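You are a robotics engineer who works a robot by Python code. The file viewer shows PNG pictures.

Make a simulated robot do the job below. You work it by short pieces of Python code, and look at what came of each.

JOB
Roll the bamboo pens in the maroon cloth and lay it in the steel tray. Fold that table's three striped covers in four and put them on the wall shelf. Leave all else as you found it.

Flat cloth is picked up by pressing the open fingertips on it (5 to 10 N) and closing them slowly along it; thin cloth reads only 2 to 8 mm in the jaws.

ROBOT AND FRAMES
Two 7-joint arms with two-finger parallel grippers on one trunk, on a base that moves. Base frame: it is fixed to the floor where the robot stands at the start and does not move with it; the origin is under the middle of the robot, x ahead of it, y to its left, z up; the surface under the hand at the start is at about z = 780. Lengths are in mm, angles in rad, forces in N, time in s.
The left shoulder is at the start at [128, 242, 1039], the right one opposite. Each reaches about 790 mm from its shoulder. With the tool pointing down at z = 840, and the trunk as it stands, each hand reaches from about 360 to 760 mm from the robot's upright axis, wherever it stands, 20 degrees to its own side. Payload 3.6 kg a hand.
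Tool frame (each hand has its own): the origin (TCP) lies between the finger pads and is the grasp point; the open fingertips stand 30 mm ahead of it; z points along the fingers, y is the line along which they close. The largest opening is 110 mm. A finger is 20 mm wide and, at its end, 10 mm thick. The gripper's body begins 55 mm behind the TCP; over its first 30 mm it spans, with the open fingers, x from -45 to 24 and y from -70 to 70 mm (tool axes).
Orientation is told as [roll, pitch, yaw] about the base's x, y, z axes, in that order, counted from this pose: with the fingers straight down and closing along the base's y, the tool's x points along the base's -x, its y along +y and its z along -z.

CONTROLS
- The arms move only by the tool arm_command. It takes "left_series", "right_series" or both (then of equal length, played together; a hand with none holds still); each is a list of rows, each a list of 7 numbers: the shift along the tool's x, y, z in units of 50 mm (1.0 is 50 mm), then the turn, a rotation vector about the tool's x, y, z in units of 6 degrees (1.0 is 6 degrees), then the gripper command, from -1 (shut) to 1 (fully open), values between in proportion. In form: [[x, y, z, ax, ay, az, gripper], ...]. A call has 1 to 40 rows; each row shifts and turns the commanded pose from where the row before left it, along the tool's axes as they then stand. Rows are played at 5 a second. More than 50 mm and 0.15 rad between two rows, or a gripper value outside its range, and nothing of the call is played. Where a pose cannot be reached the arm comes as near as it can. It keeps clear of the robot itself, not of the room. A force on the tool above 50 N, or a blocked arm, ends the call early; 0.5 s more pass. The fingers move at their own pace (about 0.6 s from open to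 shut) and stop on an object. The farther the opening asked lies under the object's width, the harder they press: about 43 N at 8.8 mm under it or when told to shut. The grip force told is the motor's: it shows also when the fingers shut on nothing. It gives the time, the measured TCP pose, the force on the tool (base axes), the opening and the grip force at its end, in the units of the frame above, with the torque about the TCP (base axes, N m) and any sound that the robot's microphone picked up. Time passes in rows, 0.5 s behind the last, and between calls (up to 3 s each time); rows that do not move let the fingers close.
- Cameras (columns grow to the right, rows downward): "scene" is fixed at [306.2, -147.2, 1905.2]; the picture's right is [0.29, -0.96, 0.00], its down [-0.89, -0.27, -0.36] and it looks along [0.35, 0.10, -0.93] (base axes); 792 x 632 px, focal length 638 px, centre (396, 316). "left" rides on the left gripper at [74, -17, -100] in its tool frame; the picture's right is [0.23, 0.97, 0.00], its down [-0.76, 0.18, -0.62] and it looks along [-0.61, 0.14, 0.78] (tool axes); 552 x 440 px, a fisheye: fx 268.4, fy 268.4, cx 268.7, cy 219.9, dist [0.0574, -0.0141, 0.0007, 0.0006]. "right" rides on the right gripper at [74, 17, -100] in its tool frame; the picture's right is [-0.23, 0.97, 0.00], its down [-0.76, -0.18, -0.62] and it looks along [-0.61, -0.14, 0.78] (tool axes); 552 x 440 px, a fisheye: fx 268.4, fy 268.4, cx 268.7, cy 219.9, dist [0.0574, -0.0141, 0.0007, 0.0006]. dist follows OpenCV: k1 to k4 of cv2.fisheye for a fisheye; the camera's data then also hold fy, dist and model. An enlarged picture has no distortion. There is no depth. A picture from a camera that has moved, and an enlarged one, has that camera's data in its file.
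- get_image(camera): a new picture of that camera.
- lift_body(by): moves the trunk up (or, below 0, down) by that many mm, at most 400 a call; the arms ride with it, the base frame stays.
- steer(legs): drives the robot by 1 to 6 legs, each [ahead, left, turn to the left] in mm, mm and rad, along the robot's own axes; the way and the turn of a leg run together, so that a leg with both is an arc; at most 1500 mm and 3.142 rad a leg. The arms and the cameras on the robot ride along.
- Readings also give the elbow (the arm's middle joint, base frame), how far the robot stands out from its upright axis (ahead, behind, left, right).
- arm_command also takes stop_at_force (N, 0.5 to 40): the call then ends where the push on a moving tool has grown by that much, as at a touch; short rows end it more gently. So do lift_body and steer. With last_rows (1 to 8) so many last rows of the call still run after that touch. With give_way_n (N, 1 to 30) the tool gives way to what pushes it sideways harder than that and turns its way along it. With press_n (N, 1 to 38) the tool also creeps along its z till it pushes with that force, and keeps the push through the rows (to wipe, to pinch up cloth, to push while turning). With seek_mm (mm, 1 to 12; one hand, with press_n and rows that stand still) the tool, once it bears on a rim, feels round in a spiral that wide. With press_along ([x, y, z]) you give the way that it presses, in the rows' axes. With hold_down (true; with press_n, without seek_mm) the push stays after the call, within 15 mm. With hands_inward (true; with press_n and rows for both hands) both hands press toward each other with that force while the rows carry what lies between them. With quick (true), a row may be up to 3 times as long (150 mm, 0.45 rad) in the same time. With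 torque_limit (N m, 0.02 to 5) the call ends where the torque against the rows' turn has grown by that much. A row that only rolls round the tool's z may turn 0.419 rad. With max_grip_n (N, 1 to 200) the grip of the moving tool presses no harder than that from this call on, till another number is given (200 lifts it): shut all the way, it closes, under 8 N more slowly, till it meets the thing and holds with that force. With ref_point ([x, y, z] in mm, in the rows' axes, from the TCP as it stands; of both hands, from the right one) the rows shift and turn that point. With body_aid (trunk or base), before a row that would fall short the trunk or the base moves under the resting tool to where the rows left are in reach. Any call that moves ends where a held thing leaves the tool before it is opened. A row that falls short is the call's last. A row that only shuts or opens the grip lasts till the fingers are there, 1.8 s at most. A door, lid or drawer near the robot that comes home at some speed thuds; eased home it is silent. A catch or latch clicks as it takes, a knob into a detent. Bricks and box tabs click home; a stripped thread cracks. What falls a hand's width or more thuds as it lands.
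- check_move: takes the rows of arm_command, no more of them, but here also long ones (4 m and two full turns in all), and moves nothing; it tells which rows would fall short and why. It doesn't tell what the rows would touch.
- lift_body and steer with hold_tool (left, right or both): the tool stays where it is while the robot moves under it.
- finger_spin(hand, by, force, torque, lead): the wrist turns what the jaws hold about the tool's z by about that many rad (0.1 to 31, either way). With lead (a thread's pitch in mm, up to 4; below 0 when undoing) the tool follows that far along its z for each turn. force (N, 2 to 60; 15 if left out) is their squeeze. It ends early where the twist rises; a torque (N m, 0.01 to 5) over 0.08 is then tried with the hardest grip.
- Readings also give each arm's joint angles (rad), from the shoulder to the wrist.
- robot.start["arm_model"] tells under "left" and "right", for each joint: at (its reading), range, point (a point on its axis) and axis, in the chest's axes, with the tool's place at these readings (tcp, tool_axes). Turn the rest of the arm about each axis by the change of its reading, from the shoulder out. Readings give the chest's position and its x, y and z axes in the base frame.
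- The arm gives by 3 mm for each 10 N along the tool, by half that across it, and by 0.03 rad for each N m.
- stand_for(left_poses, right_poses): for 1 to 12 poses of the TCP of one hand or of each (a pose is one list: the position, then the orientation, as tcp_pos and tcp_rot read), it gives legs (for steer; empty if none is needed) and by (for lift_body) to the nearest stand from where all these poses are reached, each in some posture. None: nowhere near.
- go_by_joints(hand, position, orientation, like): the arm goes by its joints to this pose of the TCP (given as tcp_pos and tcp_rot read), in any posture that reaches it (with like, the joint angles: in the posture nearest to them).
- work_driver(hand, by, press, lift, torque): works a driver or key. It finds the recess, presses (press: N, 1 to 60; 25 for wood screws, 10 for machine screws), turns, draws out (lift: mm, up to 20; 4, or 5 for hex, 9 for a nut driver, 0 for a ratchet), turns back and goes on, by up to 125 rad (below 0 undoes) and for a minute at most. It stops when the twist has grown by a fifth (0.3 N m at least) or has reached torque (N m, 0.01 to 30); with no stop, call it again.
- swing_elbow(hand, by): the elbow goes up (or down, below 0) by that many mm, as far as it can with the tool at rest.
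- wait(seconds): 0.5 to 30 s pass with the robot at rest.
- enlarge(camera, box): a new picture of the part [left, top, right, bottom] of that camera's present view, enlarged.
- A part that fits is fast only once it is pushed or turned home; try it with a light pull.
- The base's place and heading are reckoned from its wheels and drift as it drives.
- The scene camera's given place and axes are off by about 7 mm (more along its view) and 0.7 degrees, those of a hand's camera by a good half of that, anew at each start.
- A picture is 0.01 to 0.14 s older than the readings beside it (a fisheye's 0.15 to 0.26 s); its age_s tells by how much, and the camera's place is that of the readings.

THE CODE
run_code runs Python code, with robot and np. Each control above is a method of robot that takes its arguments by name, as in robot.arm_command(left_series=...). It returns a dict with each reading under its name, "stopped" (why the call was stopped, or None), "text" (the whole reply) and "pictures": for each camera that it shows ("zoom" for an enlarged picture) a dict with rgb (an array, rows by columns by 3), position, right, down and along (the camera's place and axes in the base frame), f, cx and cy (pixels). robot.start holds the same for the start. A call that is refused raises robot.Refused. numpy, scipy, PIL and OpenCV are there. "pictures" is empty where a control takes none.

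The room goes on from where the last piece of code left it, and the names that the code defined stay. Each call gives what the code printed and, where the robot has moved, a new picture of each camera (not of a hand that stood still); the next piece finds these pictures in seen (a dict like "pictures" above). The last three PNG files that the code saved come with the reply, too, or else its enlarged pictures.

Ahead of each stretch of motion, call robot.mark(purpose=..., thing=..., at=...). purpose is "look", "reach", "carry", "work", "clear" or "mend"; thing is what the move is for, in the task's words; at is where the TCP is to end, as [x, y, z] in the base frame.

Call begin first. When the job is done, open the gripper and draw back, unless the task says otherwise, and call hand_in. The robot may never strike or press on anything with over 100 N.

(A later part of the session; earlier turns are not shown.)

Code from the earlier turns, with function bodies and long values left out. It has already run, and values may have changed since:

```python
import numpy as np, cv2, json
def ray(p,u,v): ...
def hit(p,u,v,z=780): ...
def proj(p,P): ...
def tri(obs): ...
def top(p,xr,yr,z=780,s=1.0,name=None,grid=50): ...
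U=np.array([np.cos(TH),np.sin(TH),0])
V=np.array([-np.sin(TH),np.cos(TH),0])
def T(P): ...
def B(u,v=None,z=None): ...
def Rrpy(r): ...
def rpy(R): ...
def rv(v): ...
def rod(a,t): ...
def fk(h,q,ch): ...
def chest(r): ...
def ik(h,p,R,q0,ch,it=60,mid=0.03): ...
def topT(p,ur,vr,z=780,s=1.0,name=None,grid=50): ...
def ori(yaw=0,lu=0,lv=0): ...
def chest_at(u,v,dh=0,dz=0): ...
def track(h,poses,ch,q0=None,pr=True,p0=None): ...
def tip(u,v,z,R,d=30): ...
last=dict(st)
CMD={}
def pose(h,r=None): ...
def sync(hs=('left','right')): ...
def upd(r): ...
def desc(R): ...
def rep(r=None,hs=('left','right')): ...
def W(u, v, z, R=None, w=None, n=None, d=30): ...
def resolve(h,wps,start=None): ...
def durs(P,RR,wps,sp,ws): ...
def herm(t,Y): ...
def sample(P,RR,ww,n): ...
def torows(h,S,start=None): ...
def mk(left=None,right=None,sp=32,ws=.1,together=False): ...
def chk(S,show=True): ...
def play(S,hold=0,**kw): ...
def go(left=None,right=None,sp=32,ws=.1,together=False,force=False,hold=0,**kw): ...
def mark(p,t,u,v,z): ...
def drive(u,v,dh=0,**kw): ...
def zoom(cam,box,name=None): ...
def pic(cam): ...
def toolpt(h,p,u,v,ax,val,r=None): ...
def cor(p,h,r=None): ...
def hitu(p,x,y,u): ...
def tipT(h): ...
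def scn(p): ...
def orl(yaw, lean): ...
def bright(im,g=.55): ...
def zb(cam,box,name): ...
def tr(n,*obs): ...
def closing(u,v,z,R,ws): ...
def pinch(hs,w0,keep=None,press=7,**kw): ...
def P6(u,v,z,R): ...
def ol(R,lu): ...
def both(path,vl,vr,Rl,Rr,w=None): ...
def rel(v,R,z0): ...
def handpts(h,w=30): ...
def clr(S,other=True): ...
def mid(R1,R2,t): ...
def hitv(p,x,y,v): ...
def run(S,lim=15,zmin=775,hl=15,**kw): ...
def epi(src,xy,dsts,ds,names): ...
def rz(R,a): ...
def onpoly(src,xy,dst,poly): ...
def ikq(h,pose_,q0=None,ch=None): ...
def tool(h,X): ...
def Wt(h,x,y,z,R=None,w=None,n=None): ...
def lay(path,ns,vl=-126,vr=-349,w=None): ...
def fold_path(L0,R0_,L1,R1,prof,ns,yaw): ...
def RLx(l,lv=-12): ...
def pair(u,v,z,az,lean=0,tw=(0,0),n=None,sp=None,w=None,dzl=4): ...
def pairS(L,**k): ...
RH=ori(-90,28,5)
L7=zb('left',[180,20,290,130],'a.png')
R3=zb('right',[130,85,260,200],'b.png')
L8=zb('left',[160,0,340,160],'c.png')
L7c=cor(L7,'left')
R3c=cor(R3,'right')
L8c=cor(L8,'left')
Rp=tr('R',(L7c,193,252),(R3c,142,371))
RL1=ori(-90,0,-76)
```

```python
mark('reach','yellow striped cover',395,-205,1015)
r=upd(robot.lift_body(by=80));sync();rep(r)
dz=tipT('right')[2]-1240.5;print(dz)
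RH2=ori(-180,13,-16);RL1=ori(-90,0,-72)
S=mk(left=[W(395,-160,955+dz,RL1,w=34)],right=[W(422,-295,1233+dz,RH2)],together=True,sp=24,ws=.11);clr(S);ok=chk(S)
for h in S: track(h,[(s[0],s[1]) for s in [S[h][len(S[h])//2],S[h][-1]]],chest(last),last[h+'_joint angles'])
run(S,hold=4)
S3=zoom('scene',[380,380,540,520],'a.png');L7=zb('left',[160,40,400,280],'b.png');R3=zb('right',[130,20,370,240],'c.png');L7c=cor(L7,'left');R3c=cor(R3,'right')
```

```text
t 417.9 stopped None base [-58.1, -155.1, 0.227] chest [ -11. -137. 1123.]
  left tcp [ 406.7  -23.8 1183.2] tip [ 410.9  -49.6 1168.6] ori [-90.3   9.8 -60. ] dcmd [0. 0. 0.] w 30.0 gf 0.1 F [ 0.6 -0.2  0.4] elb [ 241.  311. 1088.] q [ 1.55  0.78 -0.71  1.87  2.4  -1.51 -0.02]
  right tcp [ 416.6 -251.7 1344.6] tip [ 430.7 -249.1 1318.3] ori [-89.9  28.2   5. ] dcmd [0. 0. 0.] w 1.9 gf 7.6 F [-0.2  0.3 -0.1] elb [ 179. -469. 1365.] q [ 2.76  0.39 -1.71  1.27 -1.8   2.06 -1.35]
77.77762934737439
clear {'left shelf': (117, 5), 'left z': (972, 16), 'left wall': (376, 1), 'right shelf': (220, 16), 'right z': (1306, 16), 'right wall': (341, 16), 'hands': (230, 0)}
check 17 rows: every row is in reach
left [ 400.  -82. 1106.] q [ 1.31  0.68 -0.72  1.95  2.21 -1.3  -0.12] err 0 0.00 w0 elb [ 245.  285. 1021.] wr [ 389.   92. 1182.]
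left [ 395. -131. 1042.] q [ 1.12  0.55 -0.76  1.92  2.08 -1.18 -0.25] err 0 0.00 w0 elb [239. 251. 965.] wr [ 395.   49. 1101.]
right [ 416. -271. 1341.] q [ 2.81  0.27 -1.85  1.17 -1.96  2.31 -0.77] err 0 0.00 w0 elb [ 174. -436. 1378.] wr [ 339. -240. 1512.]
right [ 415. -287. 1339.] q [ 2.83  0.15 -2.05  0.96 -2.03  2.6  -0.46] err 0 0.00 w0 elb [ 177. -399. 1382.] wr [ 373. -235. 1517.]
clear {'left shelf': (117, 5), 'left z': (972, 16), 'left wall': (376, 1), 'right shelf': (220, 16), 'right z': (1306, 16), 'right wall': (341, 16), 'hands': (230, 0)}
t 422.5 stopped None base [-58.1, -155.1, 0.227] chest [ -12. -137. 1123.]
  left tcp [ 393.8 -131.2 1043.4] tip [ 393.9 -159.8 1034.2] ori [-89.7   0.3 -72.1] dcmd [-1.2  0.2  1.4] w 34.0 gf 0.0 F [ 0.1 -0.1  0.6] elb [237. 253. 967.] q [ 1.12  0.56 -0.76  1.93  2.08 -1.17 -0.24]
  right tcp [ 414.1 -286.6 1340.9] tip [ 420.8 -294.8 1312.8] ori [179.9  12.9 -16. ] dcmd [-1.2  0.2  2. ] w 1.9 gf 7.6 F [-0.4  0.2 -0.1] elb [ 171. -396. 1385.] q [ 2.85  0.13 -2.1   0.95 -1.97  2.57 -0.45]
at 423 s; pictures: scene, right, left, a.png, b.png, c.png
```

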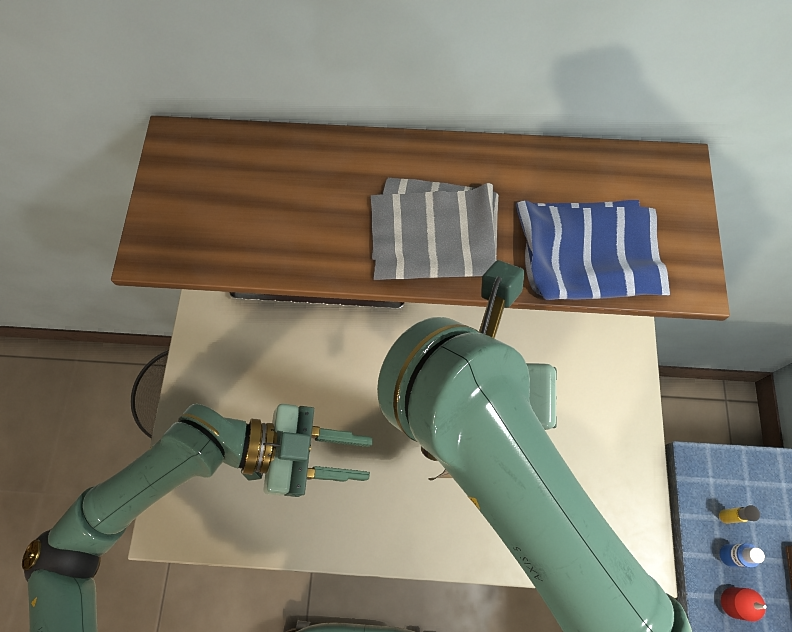

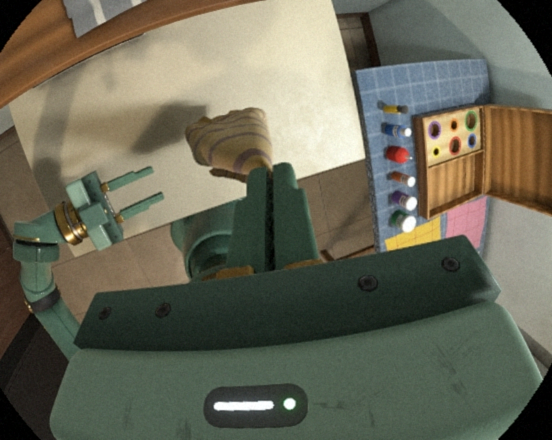

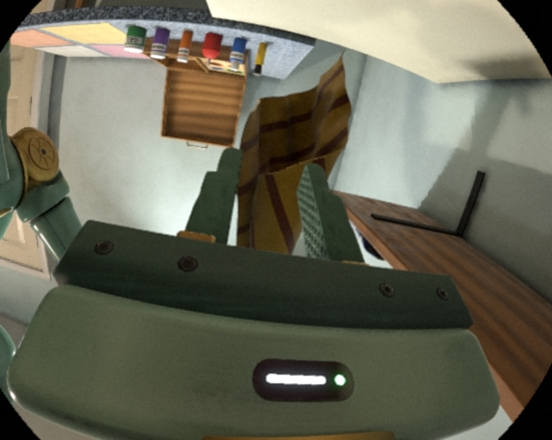

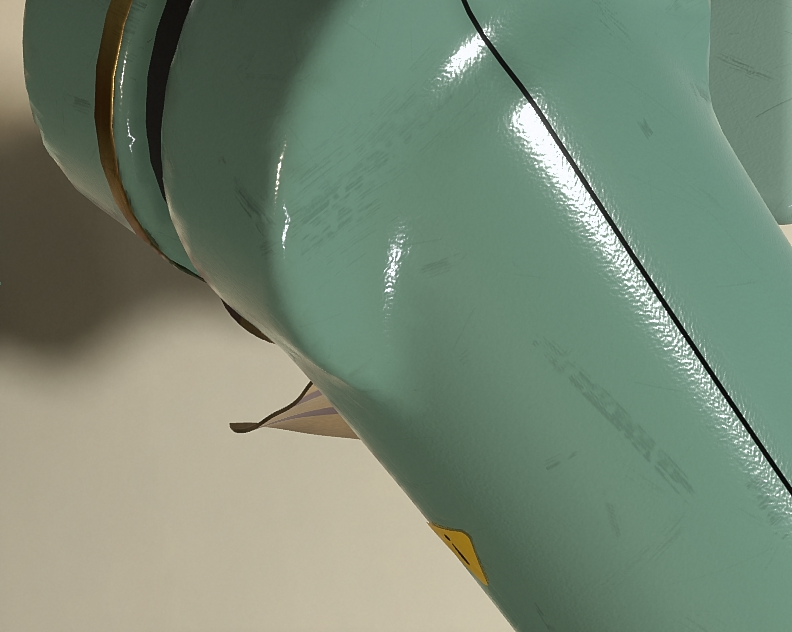

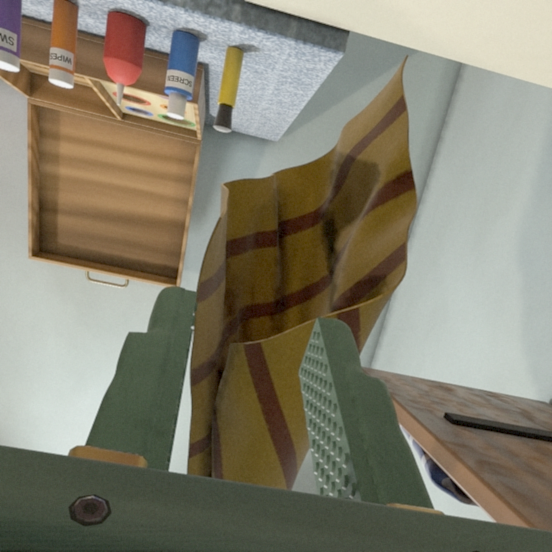

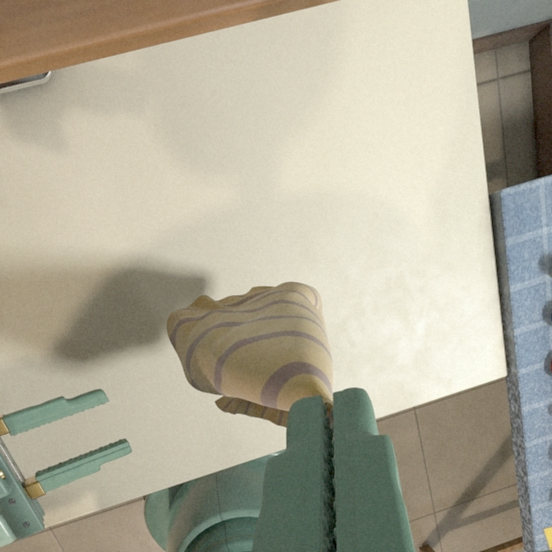

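```python
L8=cor(zb('left',[225,80,295,180],'a.png'),'left');R4=cor(zb('right',[205,150,275,210],'b.png'),'right')
s3=scn(S3);s3['position']=s3['position']+5*U-5*V
X=tr('R',(L7c,223,186),(s3,231,427));print(tool('left',X));X=tr('R',(L7c,223,186),(R3c,216,402));print(tool('left',X))
p,R=pose('left');S4=zoom('scene',[340,410,472,515],'c.png');s4=scn(S4);s4['position']=s4['position']+5*U-5*V
print([proj(s4,p+R@[-10,y,30]).round() for y in (19,-19)])
for v in (-250,-270,-290): print(hitv(L7c,232,343,v).round())
```

```text
R [ 379.  -233.4  989.9] [1.3 1.3]
[ 19.6 -15.2 113.6]
R [ 378.7 -243.1  988.8] [0.8 0.8]
[ 17.7 -15.6 123.1]
[array([203., 189.]), array([191., 361.])]
[ 396. -250. 1055.]
[ 398. -270. 1059.]
[ 400. -290. 1062.]
at 424 s; pictures: a.png, b.png, c.png
```

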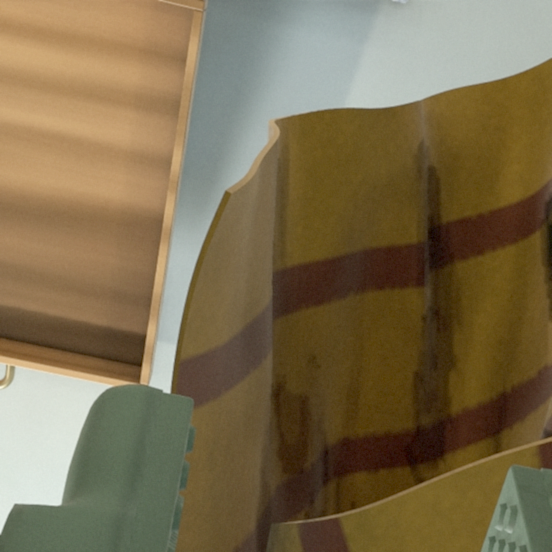

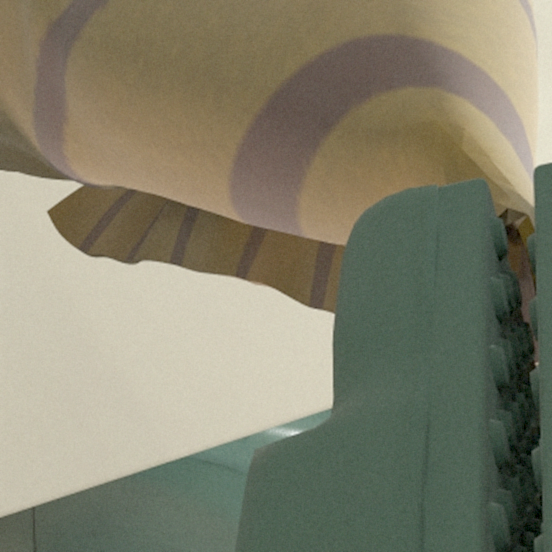

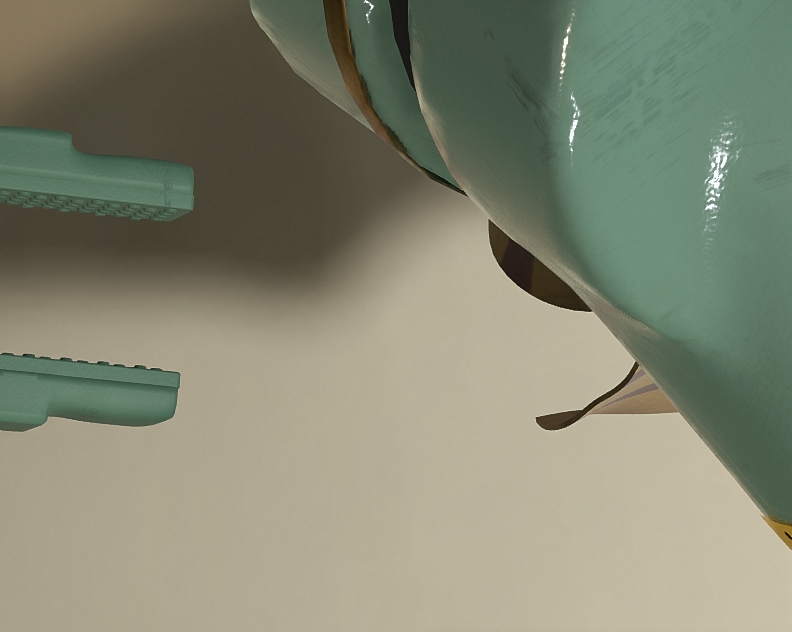

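```python
s4['position']=s4['position']+2.3*U-2*V
X=tr('R',(L8,228,192),(s4,537,419));print(tool('left',X));X2=tr('R',(L8,228,192),(R4,48,212))
edgeS=[(537,419),(548,429),(570,425),(600,400),(625,382),(637,365)]
for xy in [(205,255),(187,320),(176,385)]: print('long',onpoly(L8,xy,s4,edgeS))
tr('stripe',(L8,176,385),(R4,86,252))
for xy in [(250,170),(275,135),(273,122)]: print('short',[hitv(L8,*xy,v).round().tolist() for v in (-250,-270,-290)])
```

```text
R [ 374.8 -243.7 1000.5] [0.2 0.2]
[  6.4 -19.5 120.1]
R [ 377.1 -246.3  999.9] [2.6 2.6]
long (array([ 372.7, -250.7, 1010.8]), np.float64(0.2))
long (array([ 371.7, -243.8, 1021.4]), np.float64(0.4))
long (array([ 371.7, -251.4, 1032.9]), np.float64(0.4))
stripe [ 373.9 -252.4 1032.6] [2.2 2.2]
short [[378.0, -250.0, 996.0], [378.0, -270.0, 995.0], [378.0, -290.0, 994.0]]
short [[380.0, -250.0, 990.0], [381.0, -270.0, 989.0], [382.0, -290.0, 987.0]]
short [[380.0, -250.0, 988.0], [380.0, -270.0, 987.0], [381.0, -290.0, 985.0]]
at 424 s; pictures: none, as the robot has not moved
```

```python
RL2=ori(-90,0,-75)
run(mk(left=[W(376,-225,1017.5,RL2,w=26,n=4),W(375.5,-269,1006,RL2,n=4)]),hold=2)
S4=zoom('scene',[380,420,512,525],'a.png');L7=cor(zb('left',[210,100,350,240],'b.png'),'left');R4=cor(zb('right',[195,140,285,220],'c.png'),'right')
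```

```text
clear {'left shelf': (125, 0), 'left z': (938, 7), 'left wall': (383, 0), 'hands': (252, 7)}
t 425.7 stopped None base [-58.1, -155.1, 0.227] chest [ -12. -137. 1123.]
  left tcp [ 375.1 -241.  1015.1] tip [ 375.2 -270.  1007.4] ori [-89.7   0.3 -75.1] dcmd [-0.4 -0.9  1.3] w 26.0 gf 0.0 F [ 0.  -0.4  0.4] elb [252. 173. 937.] q [ 1.08  0.29 -0.9   1.87  1.74 -1.01 -0.18]
at 426 s; pictures: scene, left, a.png, b.png, c.png
```

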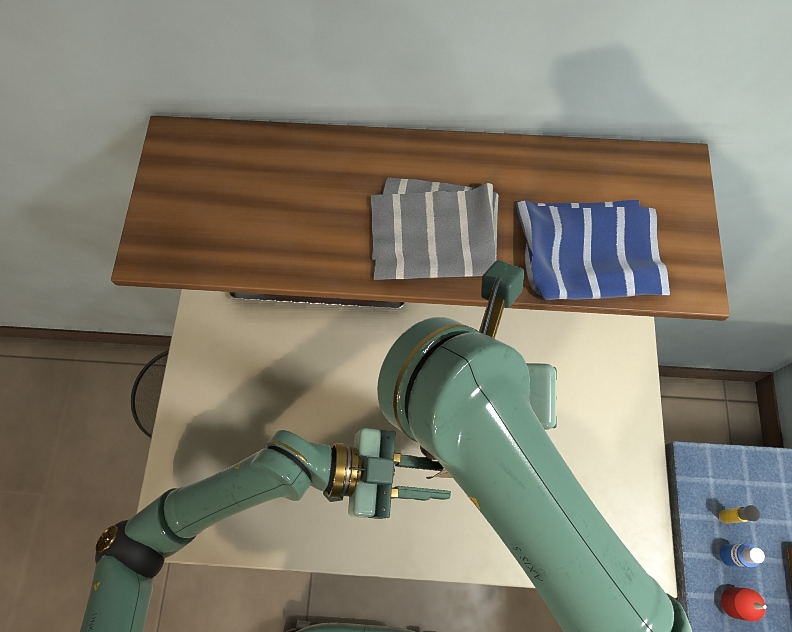

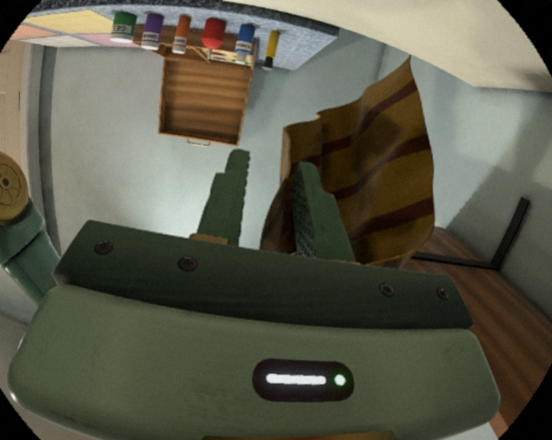

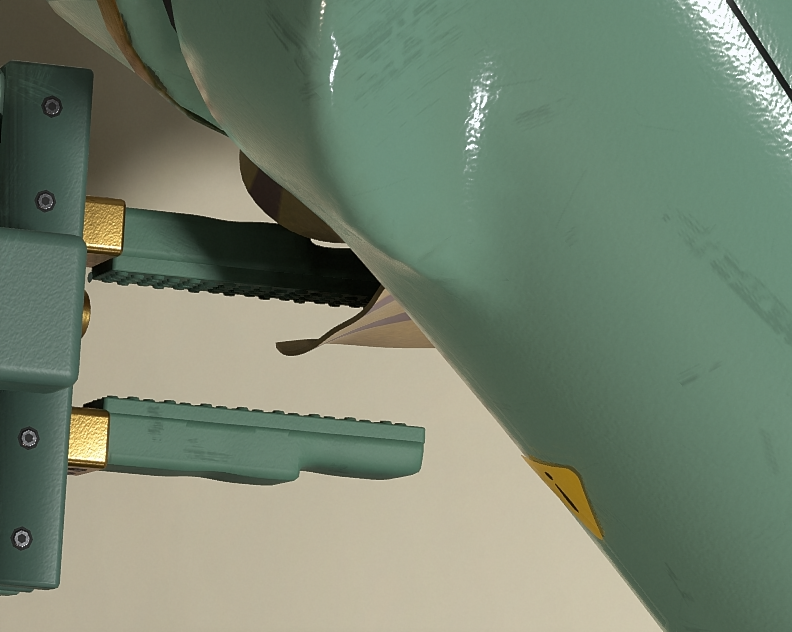

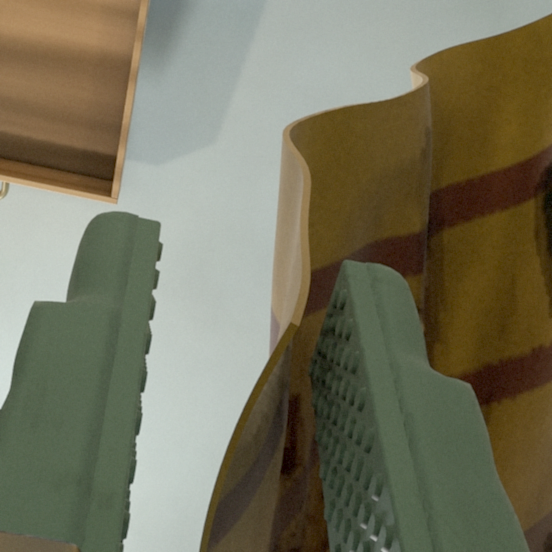

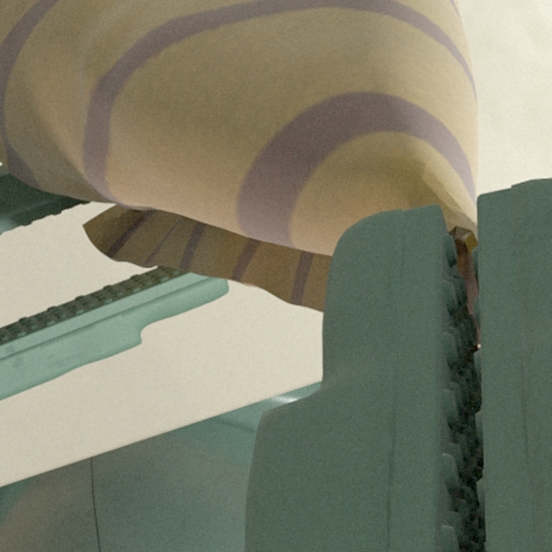

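```python
s4=scn(S4);s4['position']=s4['position']+7.3*U-7*V
X=tr('R',(L7,293,323),(s4,277,344));Xt=tool('left',X);print(Xt)
dx=float(np.clip(Xt[0]-12,-6,6));dzz=float(np.clip(Xt[2]-6,-10,0))
run(mk(left=[Wt('left',dx*.6,1,dzz*.7,w=20,n=1),Wt('left',dx,2,dzz,w=12,n=1),Wt('left',dx,2.5,dzz,w=0,n=1),Wt('left',dx,3,dzz,w=0,n=2)]))
S4=zoom('scene',[380,420,512,525],'a.png');L7=cor(zb('left',[210,100,350,240],'b.png'),'left')
```

```text
R [ 377.5 -239.  1001.1] [0.5 0.5]
[14.   2.4  1.7]
clear {'left shelf': (147, 3), 'left z': (937, 1), 'left wall': (398, 4), 'hands': (253, 0)}
t 427.4 stopped None base [-58.1, -155.1, 0.227] chest [ -12. -137. 1123.]
  left tcp [ 378.2 -236.  1014. ] tip [ 378.3 -265.  1006.3] ori [-89.7   0.2 -75.1] dcmd [-0.3 -0.7  1.1] w 1.9 gf 42.7 F [-0.  -0.2  0.3] elb [252. 176. 937.] q [ 1.08  0.3  -0.9   1.86  1.76 -1.01 -0.2 ]
at 427 s; pictures: scene, left, a.png, b.png
```

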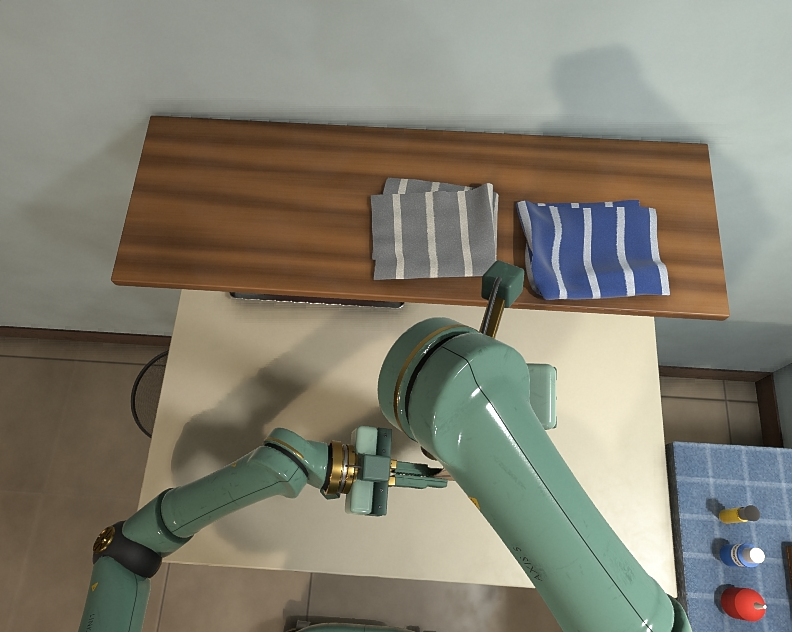

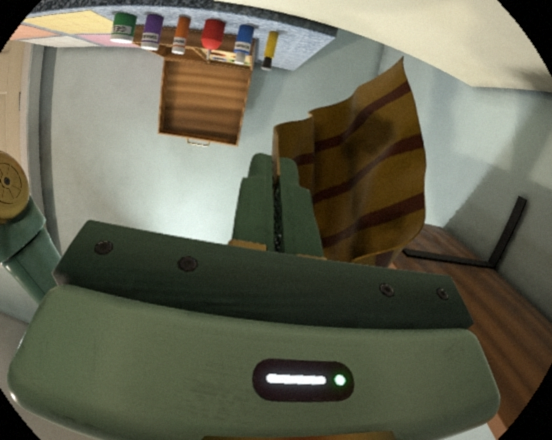

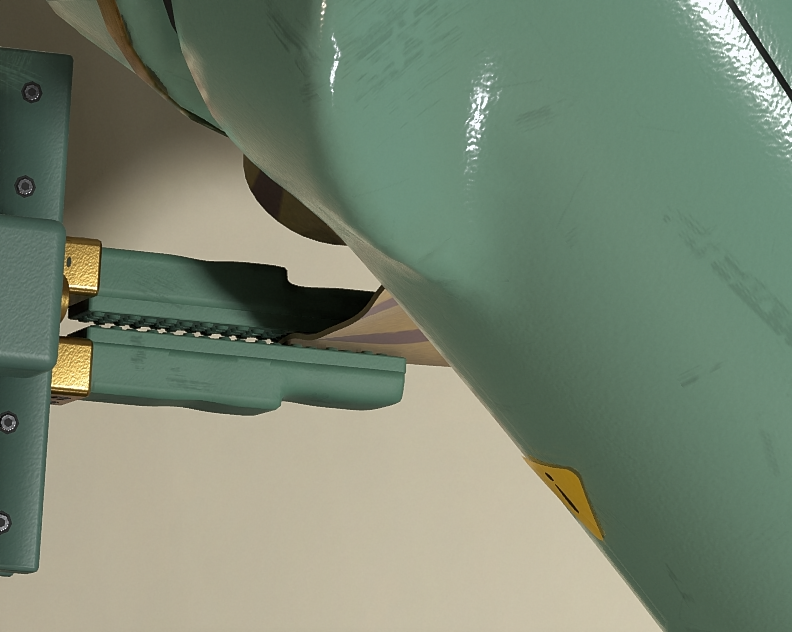

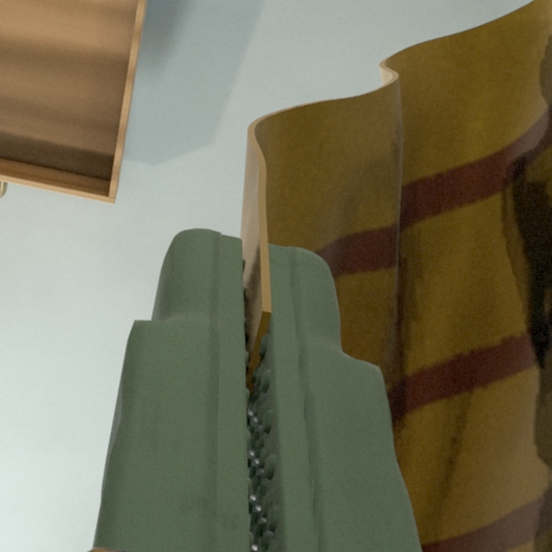

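```python
mark('work','yellow striped cover',385,-150,1105)
Rl0=ori(-90,0,-8);RLh=ol(Rl0,15)
def RY(rho,dip): return ori(-270+rho,0,90-dip)
RRh=RY(15,32)
wl=[W(380,-140,1025,ori(-90,6,-45)),W(385,5,1075,RLh)]
wr=[W(410,-310,1215,mid(CMD['right'][1],RRh,.45)),W(385,-292,1088,RRh)]
S=mk(left=wl,right=wr,together=True,sp=26,ws=.115)
print([round(np.linalg.norm((a[0]+8*a[1][:,2])-(b[0]+28*b[1][:,2]))) for a,b in zip(S['left'],S['right'])])
for h in S: track(h,[(s[0],s[1]) for s in [S[h][len(S[h])//2],S[h][-1]]],chest(last),last[h+'_joint angles'])
run(S,hold=3)
S3=zoom('scene',[220,380,540,560],'a.png');L7=zb('left',[100,0,420,260],'b.png');R3=zb('right',[60,0,480,300],'c.png')
```

```text
[307, 301, 293, 284, 275, 268, 264, 260, 258, 256, 255, 256, 260, 267, 276, 285, 294, 300, 302]
left [ 377. -105. 1051.] q [ 1.55  0.63 -1.03  2.03  2.05 -1.52  0.23] err 0 0.00 w0 elb [ 271.  268. 1071.] wr [ 356.   20. 1193.]
left [ 377.    9. 1104.] q [ 2.02  0.74 -1.29  2.02  2.42 -2.08  0.43] err 0 0.00 w0 elb [ 247.  295. 1187.] wr [ 329.   36. 1285.]
right [ 412. -318. 1230.] q [ 2.44  0.62 -1.67  1.29 -1.62  2.3   0.63] err 0 0.00 w0 elb [ 224. -536. 1282.] wr [ 433. -381. 1408.]
right [ 385. -317. 1104.] q [ 1.81  1.13 -1.32  1.88 -1.1   1.32  1.62] err 0 0.00 w0 elb [ 164. -649. 1130.] wr [ 385. -479. 1205.]
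clear {'left shelf': (144, 3), 'left z': (939, 0), 'left wall': (398, 1), 'right shelf': (112, 12), 'right z': (1059, 18), 'right wall': (322, 7), 'hands': (211, 9)}
t 431.9 stopped None base [-58.1, -155.1, 0.227] chest [ -12. -137. 1124.]
  left tcp [ 376.3    8.9 1105.2] tip [ 384.1    4.8 1076.5] ori [-90.9  15.   -7.9] dcmd [-1.  -0.3  1.5] w 1.9 gf 43.1 F [-0.  -0.9 -0.1] elb [ 247.  295. 1189.] q [ 2.03  0.74 -1.29  2.03  2.43 -2.08  0.44]
  right tcp [ 382.5 -318.4 1106. ] tip [ 382.3 -292.9 1090.1] ori [104.9  -0.3  58.1] dcmd [-2.5 -1.   2.1] w 1.9 gf 7.1 F [-0.5  0.2  0. ] elb [ 169. -646. 1104.] q [ 1.6   1.1  -1.05  1.89 -1.23  1.42  1.67]
at 433 s; pictures: scene, right, left, a.png, b.png, c.png
```

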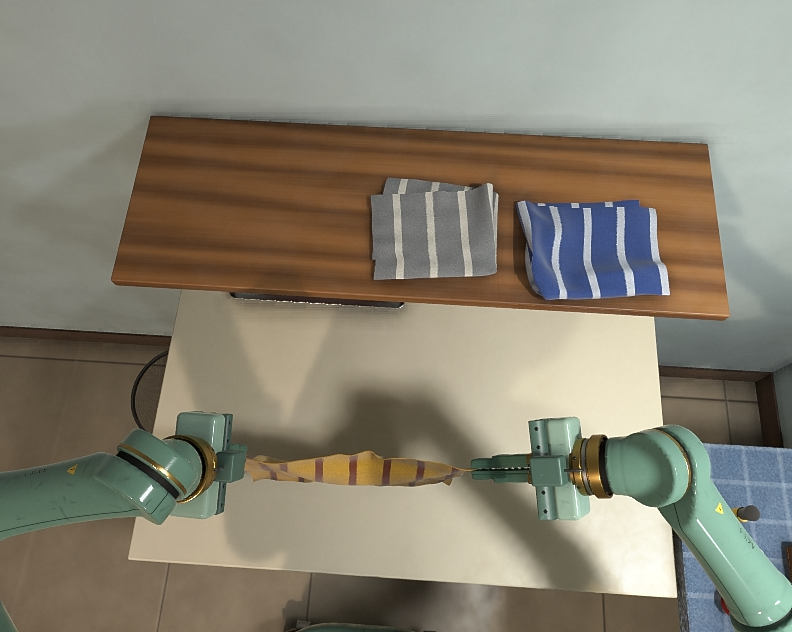

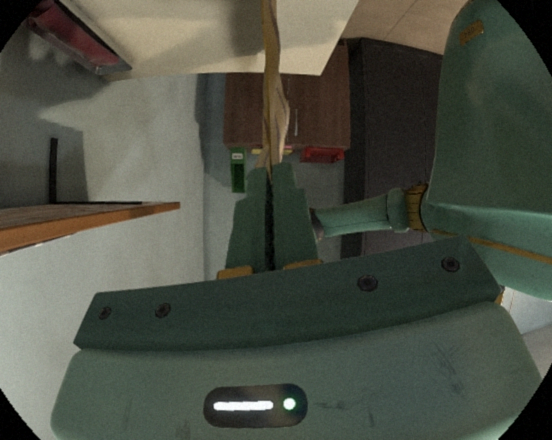

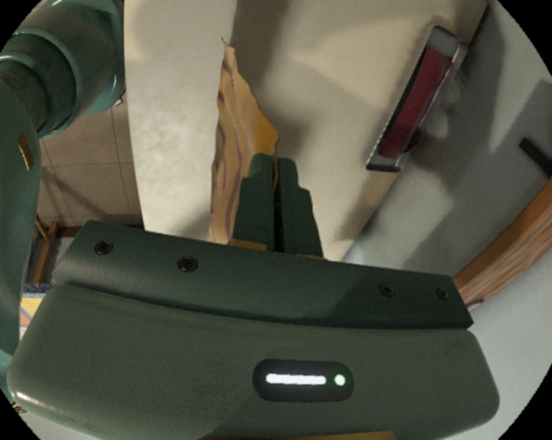

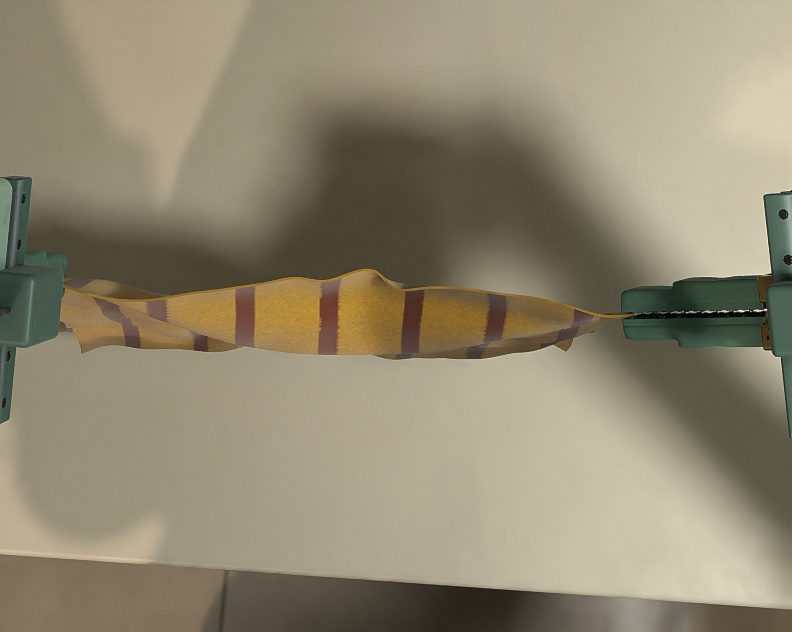

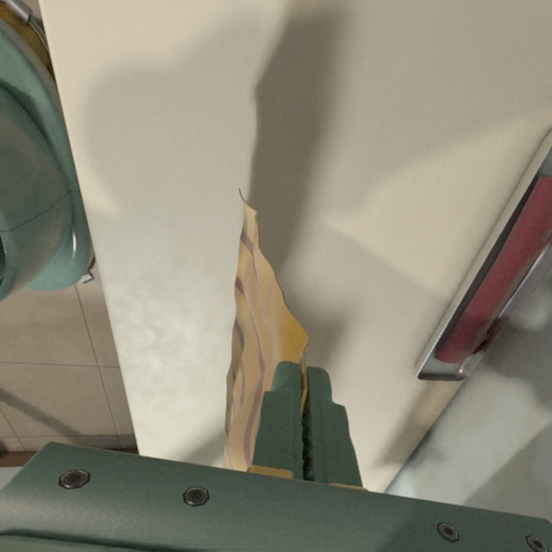

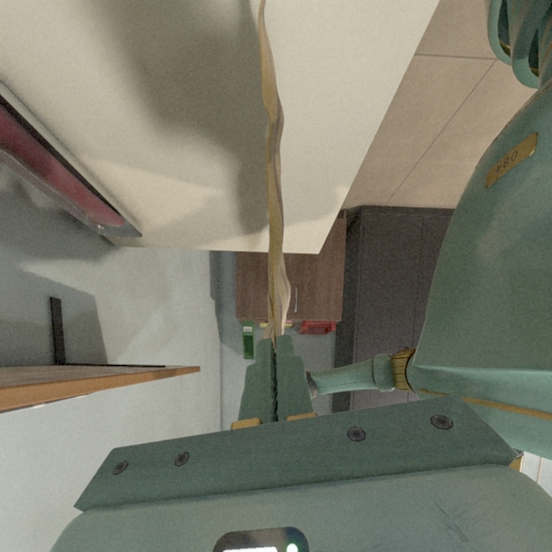

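```python
s3=scn(S3);s3['position']=s3['position']+7*U-6*V
tr('S',(cor(L7,'left'),240,188),(s3,81,353))
R5=zb('right',[120,0,420,10],'a.png')
for z in (820,840,860): print(T(hit(s3,568,352,z=z)).round(),proj(cor(R5,'right'),hit(s3,568,352,z=z)).round(),T(hit(s3,81,353,z=z)).round())
```

```text
S [371.7  34.4 852.2] [5.3 5.3]
[ 391. -284.  820.] [ 278. -150.] [370.  41. 820.]
[ 389. -282.  840.] [282. -74.] [368.  37. 840.]
[ 386. -281.  860.] [287.  -2.] [366.  32. 860.]
at 434 s; pictures: a.png
```

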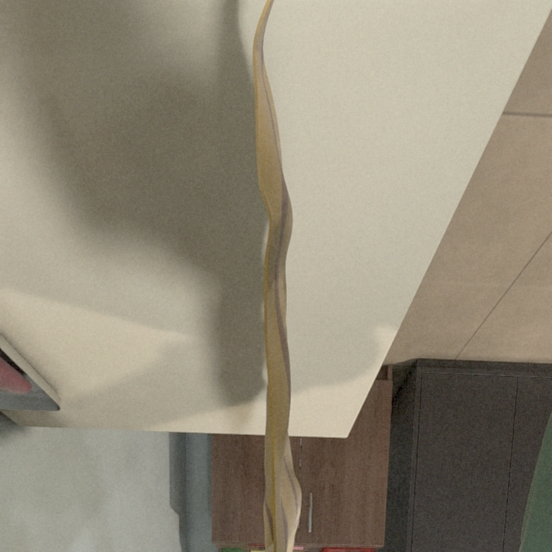

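```python
mark('work','yellow striped cover',520,-145,900)
def layY(path,ns,vl=7,vr=-294,dzr=24):
    return mk(left=[W(u,vl,z,ol(Rl0,l),n=n) for (u,z,l),n in zip(path,ns)],right=[W(u,vr,z+dzr,RY(l,34),n=n) for (u,z,l),n in zip(path,ns)],together=True)
run(layY([(328,1040,14)],(7,)),hold=5)
run(layY([(346,1020,14),(380,1005,15),(420,985,17),(466,942,19),(532,868,22)],(3,3,3,4,5)),hold=1)
S3=zoom('scene',[230,370,480,540]);s3=scn(S3);s3['position']=s3['position']+7*U-6*V
topT(s3,(330,570),(-340,70),z=782,s=2.2,name='a.png',grid=25)
L7=zb('left',[0,40,300,280],'b.png');R3=zb('right',[200,0,552,280],'c.png')
```

```text
clear {'left shelf': (159, 0), 'left z': (1036, 6), 'left wall': (417, 0), 'right shelf': (130, 0), 'right z': (1041, 6), 'right wall': (390, 0), 'hands': (267, 0)}
t 436.1 stopped None base [-58.1, -155.1, 0.227] chest [ -12. -137. 1124.]
  left tcp [ 319.3   10.2 1070.2] tip [ 326.5    6.1 1041.4] ori [-90.8  13.9  -8.1] dcmd [-1.5 -0.9  1.4] w 1.9 gf 43.5 F [-0.  -0.6 -0.1] elb [ 233.  314. 1180.] q [ 2.01  0.82 -1.31  2.28  2.4  -2.    0.57]
  right tcp [ 325.7 -319.3 1083.2] tip [ 325.6 -294.3 1066.5] ori [103.9  -0.3  56.1] dcmd [-2.3 -0.4  2.4] w 1.9 gf 7.1 F [-0.6  0.1  0. ] elb [ 126. -668. 1103.] q [ 1.52  1.26 -1.02  2.13 -1.2   1.31  1.77]
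clear {'left shelf': (87, 17), 'left z': (863, 17), 'left wall': (279, 17), 'right shelf': (39, 15), 'right z': (868, 17), 'right wall': (239, 17), 'hands': (268, 17)}
t 440.3 stopped None base [-58.1, -155.1, 0.227] chest [ -12. -137. 1124.]
  left tcp [519.3  10.8 895.6] tip [530.4   6.5 868.1] ori [-91.4  21.8  -8.4] dcmd [-1.5 -0.4  0.1] w 1.9 gf 43.1 F [-0.1 -0.7  0.4] elb [ 265.  260. 1036.] q [ 1.43  0.61 -1.24  1.66  1.56 -1.66 -0.11]
  right tcp [ 528.8 -319.5  910.1] tip [ 528.7 -294.6  893.4] ori [111.6  -0.1  56.2] dcmd [-3.2 -0.7  1.3] w 1.9 gf 7.7 F [-0.6  0.4  0.2] elb [ 250. -555. 1035.] q [ 1.41  0.69 -1.22  1.1  -1.35  1.48  0.95]
at 441 s; pictures: scene, right, left, a.png, b.png, c.png
```

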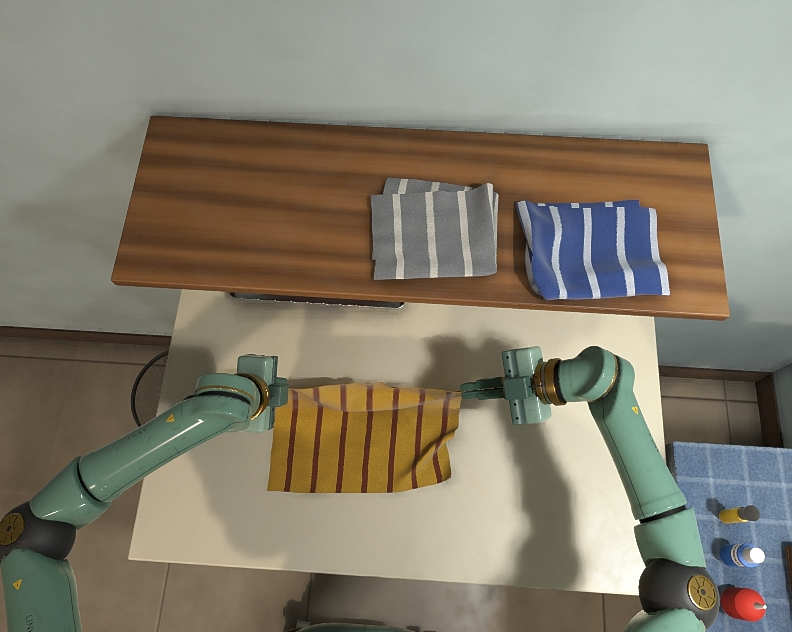

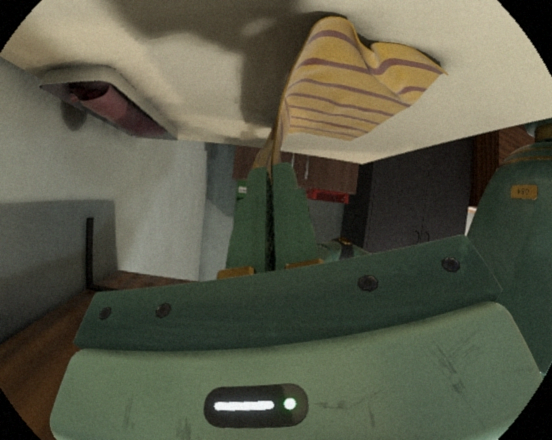

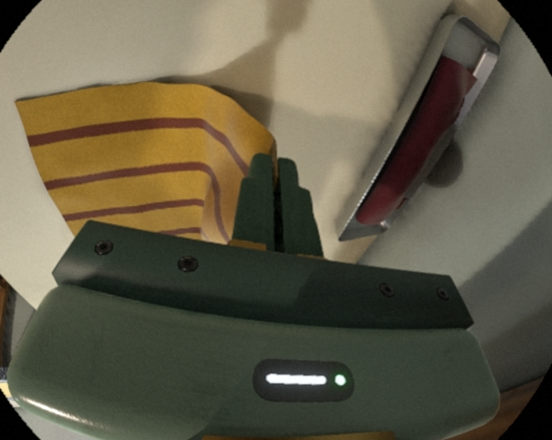

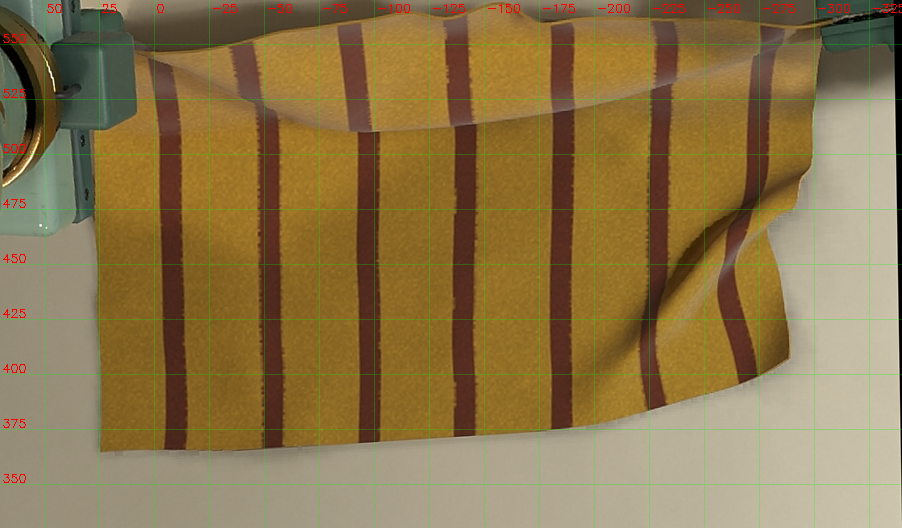

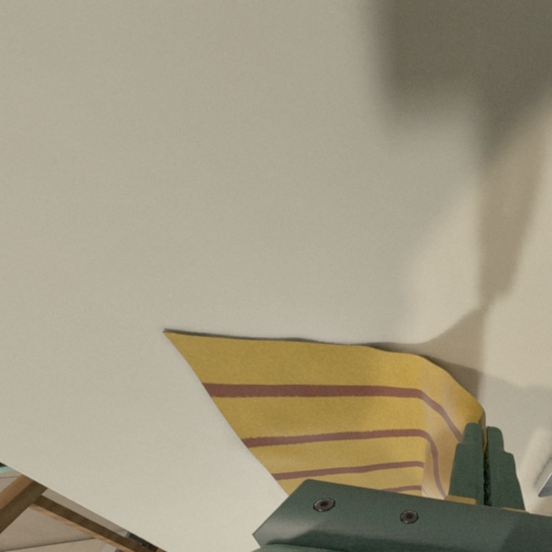

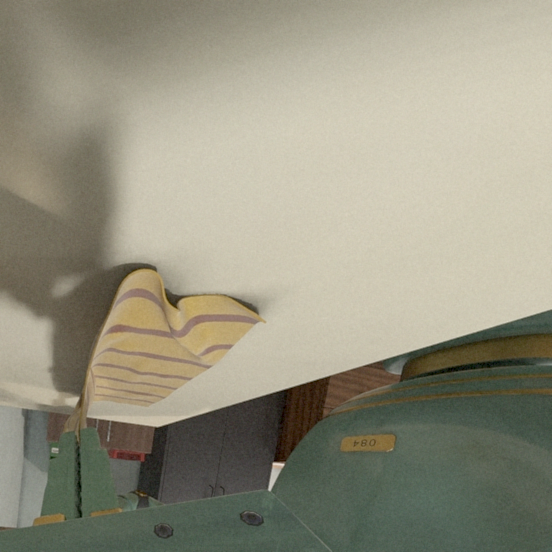

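```python
mark('mend','yellow striped cover',540,-145,905)
def layY2(path,ns,vl=7,vr=-295):
    return mk(left=[W(u,vl,z,ol(Rl0,l),n=n) for (u,z,l,dzr),n in zip(path,ns)],right=[W(u,vr,z+dzr,rz(RY(l,34),-10),n=n) for (u,z,l,dzr),n in zip(path,ns)],together=True)
run(layY2([(470,935,19,24),(400,1003,16,24),(375,1012,15,20)],(4,4,3)),hold=3)
R3=zb('right',[200,0,500,200],'c.png');S3=zoom('scene',[380,400,520,540],'a.png');L7=zb('left',[100,0,420,260],'b.png')
```

```text
clear {'left shelf': (89, 0), 'left z': (870, 0), 'left wall': (285, 0), 'right shelf': (45, 0), 'right z': (875, 0), 'right wall': (248, 0), 'hands': (268, 0)}
t 443.7 stopped None base [-58.1, -155.1, 0.227] chest [ -12. -137. 1124.]
  left tcp [ 365.4   10.8 1041.6] tip [ 373.2    6.6 1012.9] ori [-90.7  15.1  -8.2] dcmd [-1.9 -0.4  0.9] w 1.9 gf 43.0 F [-0.1 -0.4 -0.2] elb [ 244.  308. 1150.] q [ 1.87  0.8  -1.3   2.17  2.23 -1.98  0.45]
  right tcp [ 368.1 -320.  1051.3] tip [ 372.3 -295.5 1034.5] ori [95.2  9.4 55. ] dcmd [-2.5 -0.5  2.5] w 1.9 gf 7.4 F [-0.4  0.2  0.1] elb [ 132. -664. 1090.] q [ 1.43  1.23 -1.03  2.1  -1.33  1.16  1.9 ]
at 445 s; pictures: scene, right, left, c.png, a.png, b.png
```

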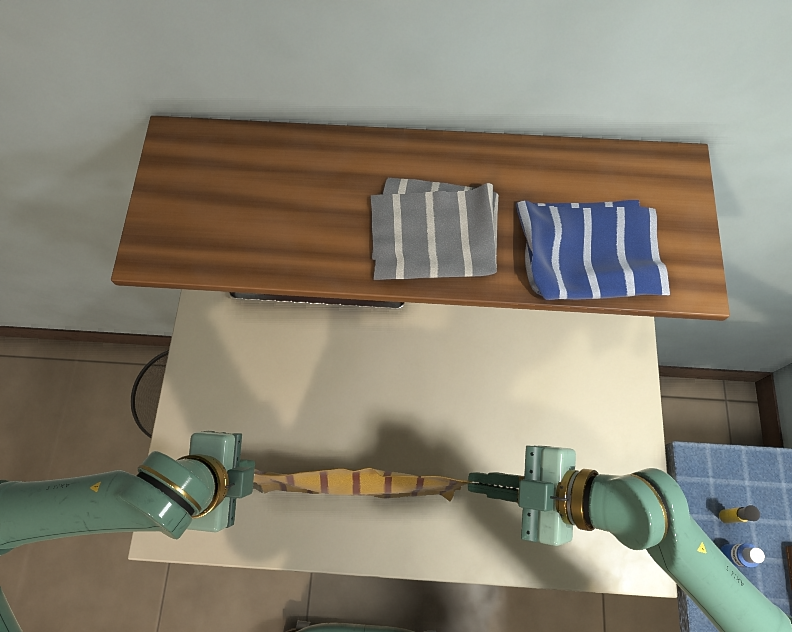

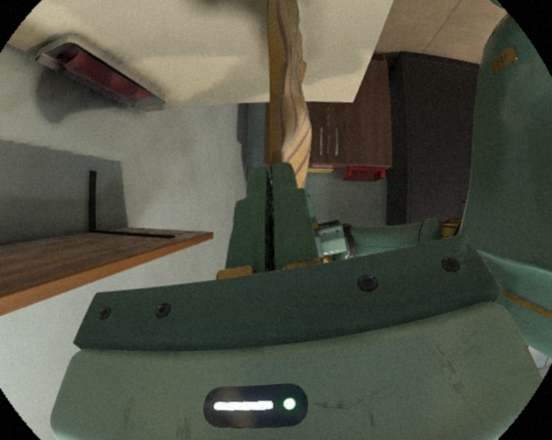

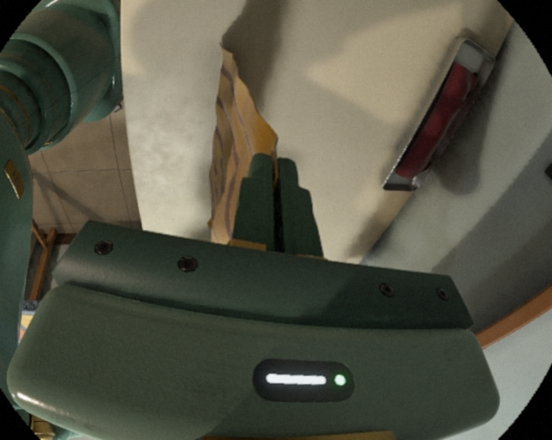

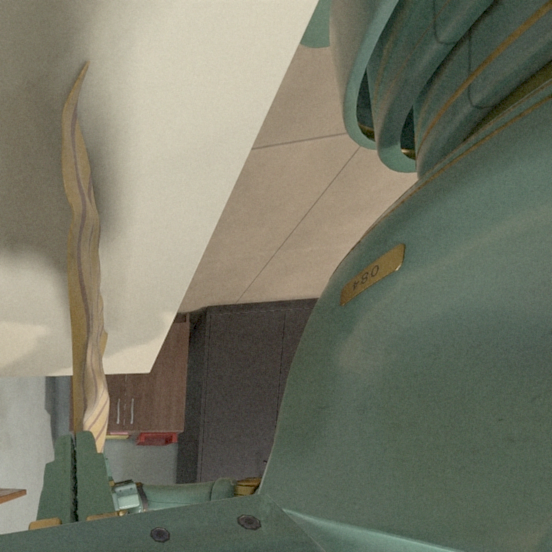

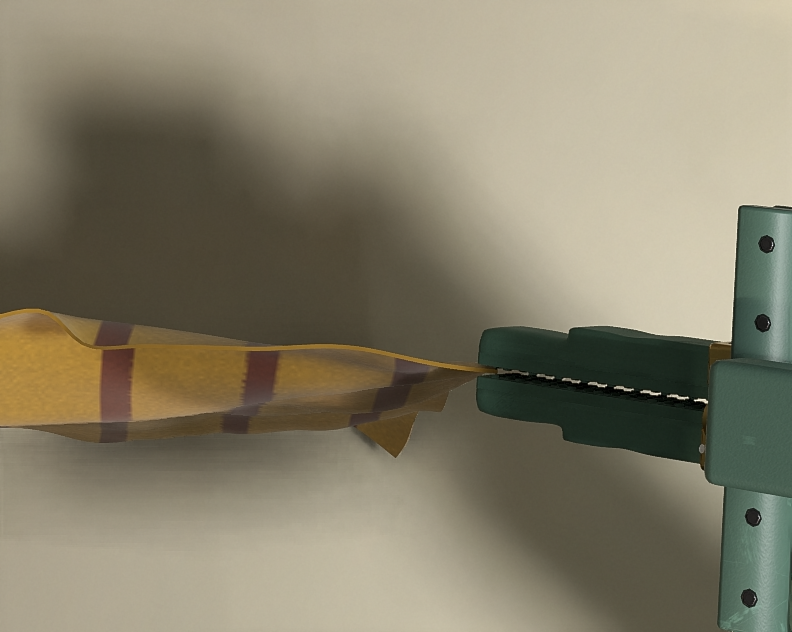

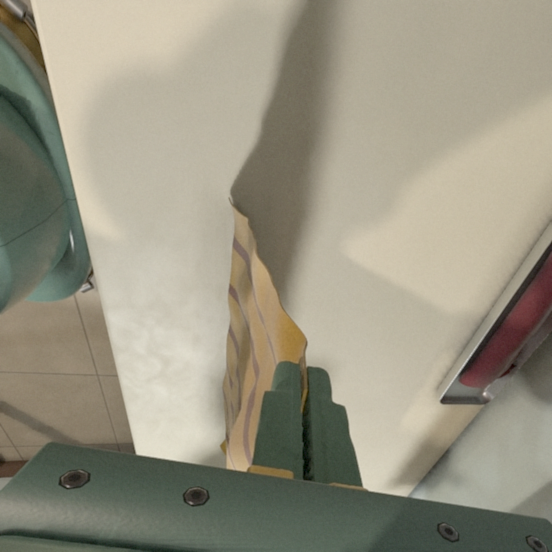

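```python
def layY3(path,ns,vl=7,vr=-295):
    return mk(left=[W(u,vl,z,ol(Rl0,l),n=n) for (u,z,l,dzr,a),n in zip(path,ns)],right=[W(u,vr,z+dzr,rz(RY(l,34),a),n=n) for (u,z,l,dzr,a),n in zip(path,ns)],together=True)
run(layY3([(418,1000,16,19,-11),(462,974,18,19,-13),(506,936,21,20,-16),(555,882,25,21,-19)],(4,3,3,4)),hold=1)
S3=zoom('scene',[230,360,480,530]);s3=scn(S3);s3['position']=s3['position']+7*U-6*V
topT(s3,(350,590),(-340,70),z=782,s=2.2,name='a.png',grid=25)
L7=zb('left',[0,40,300,280],'b.png');R3=zb('right',[260,0,480,160],'c.png')
```

```text
clear {'left shelf': (67, 10), 'left z': (877, 13), 'left wall': (261, 13), 'right shelf': (67, 13), 'right z': (879, 13), 'right wall': (242, 13), 'hands': (271, 13)}
t 448.6 stopped None base [-58.1, -155.1, 0.227] chest [ -12. -137. 1123.]
  left tcp [540.7  11.2 908.8] tip [553.1   7.  881.8] ori [-91.7  24.6  -8.2] dcmd [-1.8 -0.  -0.1] w 1.9 gf 43.4 F [-0.2 -0.7  0.3] elb [ 272.  252. 1038.] q [ 1.45  0.58 -1.2   1.6   1.52 -1.65 -0.16]
  right tcp [ 543.9 -318.8  920.9] tip [ 551.9 -295.3  904. ] ori [95.6 18.  52.8] dcmd [-3.  -0.3  1.1] w 1.9 gf 7.4 F [-0.6  0.   0.1] elb [ 227. -583. 1031.] q [ 1.35  0.79 -1.17  1.37 -1.41  1.09  1.42]
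at 449 s; pictures: scene, right, left, a.png, b.png, c.png
```

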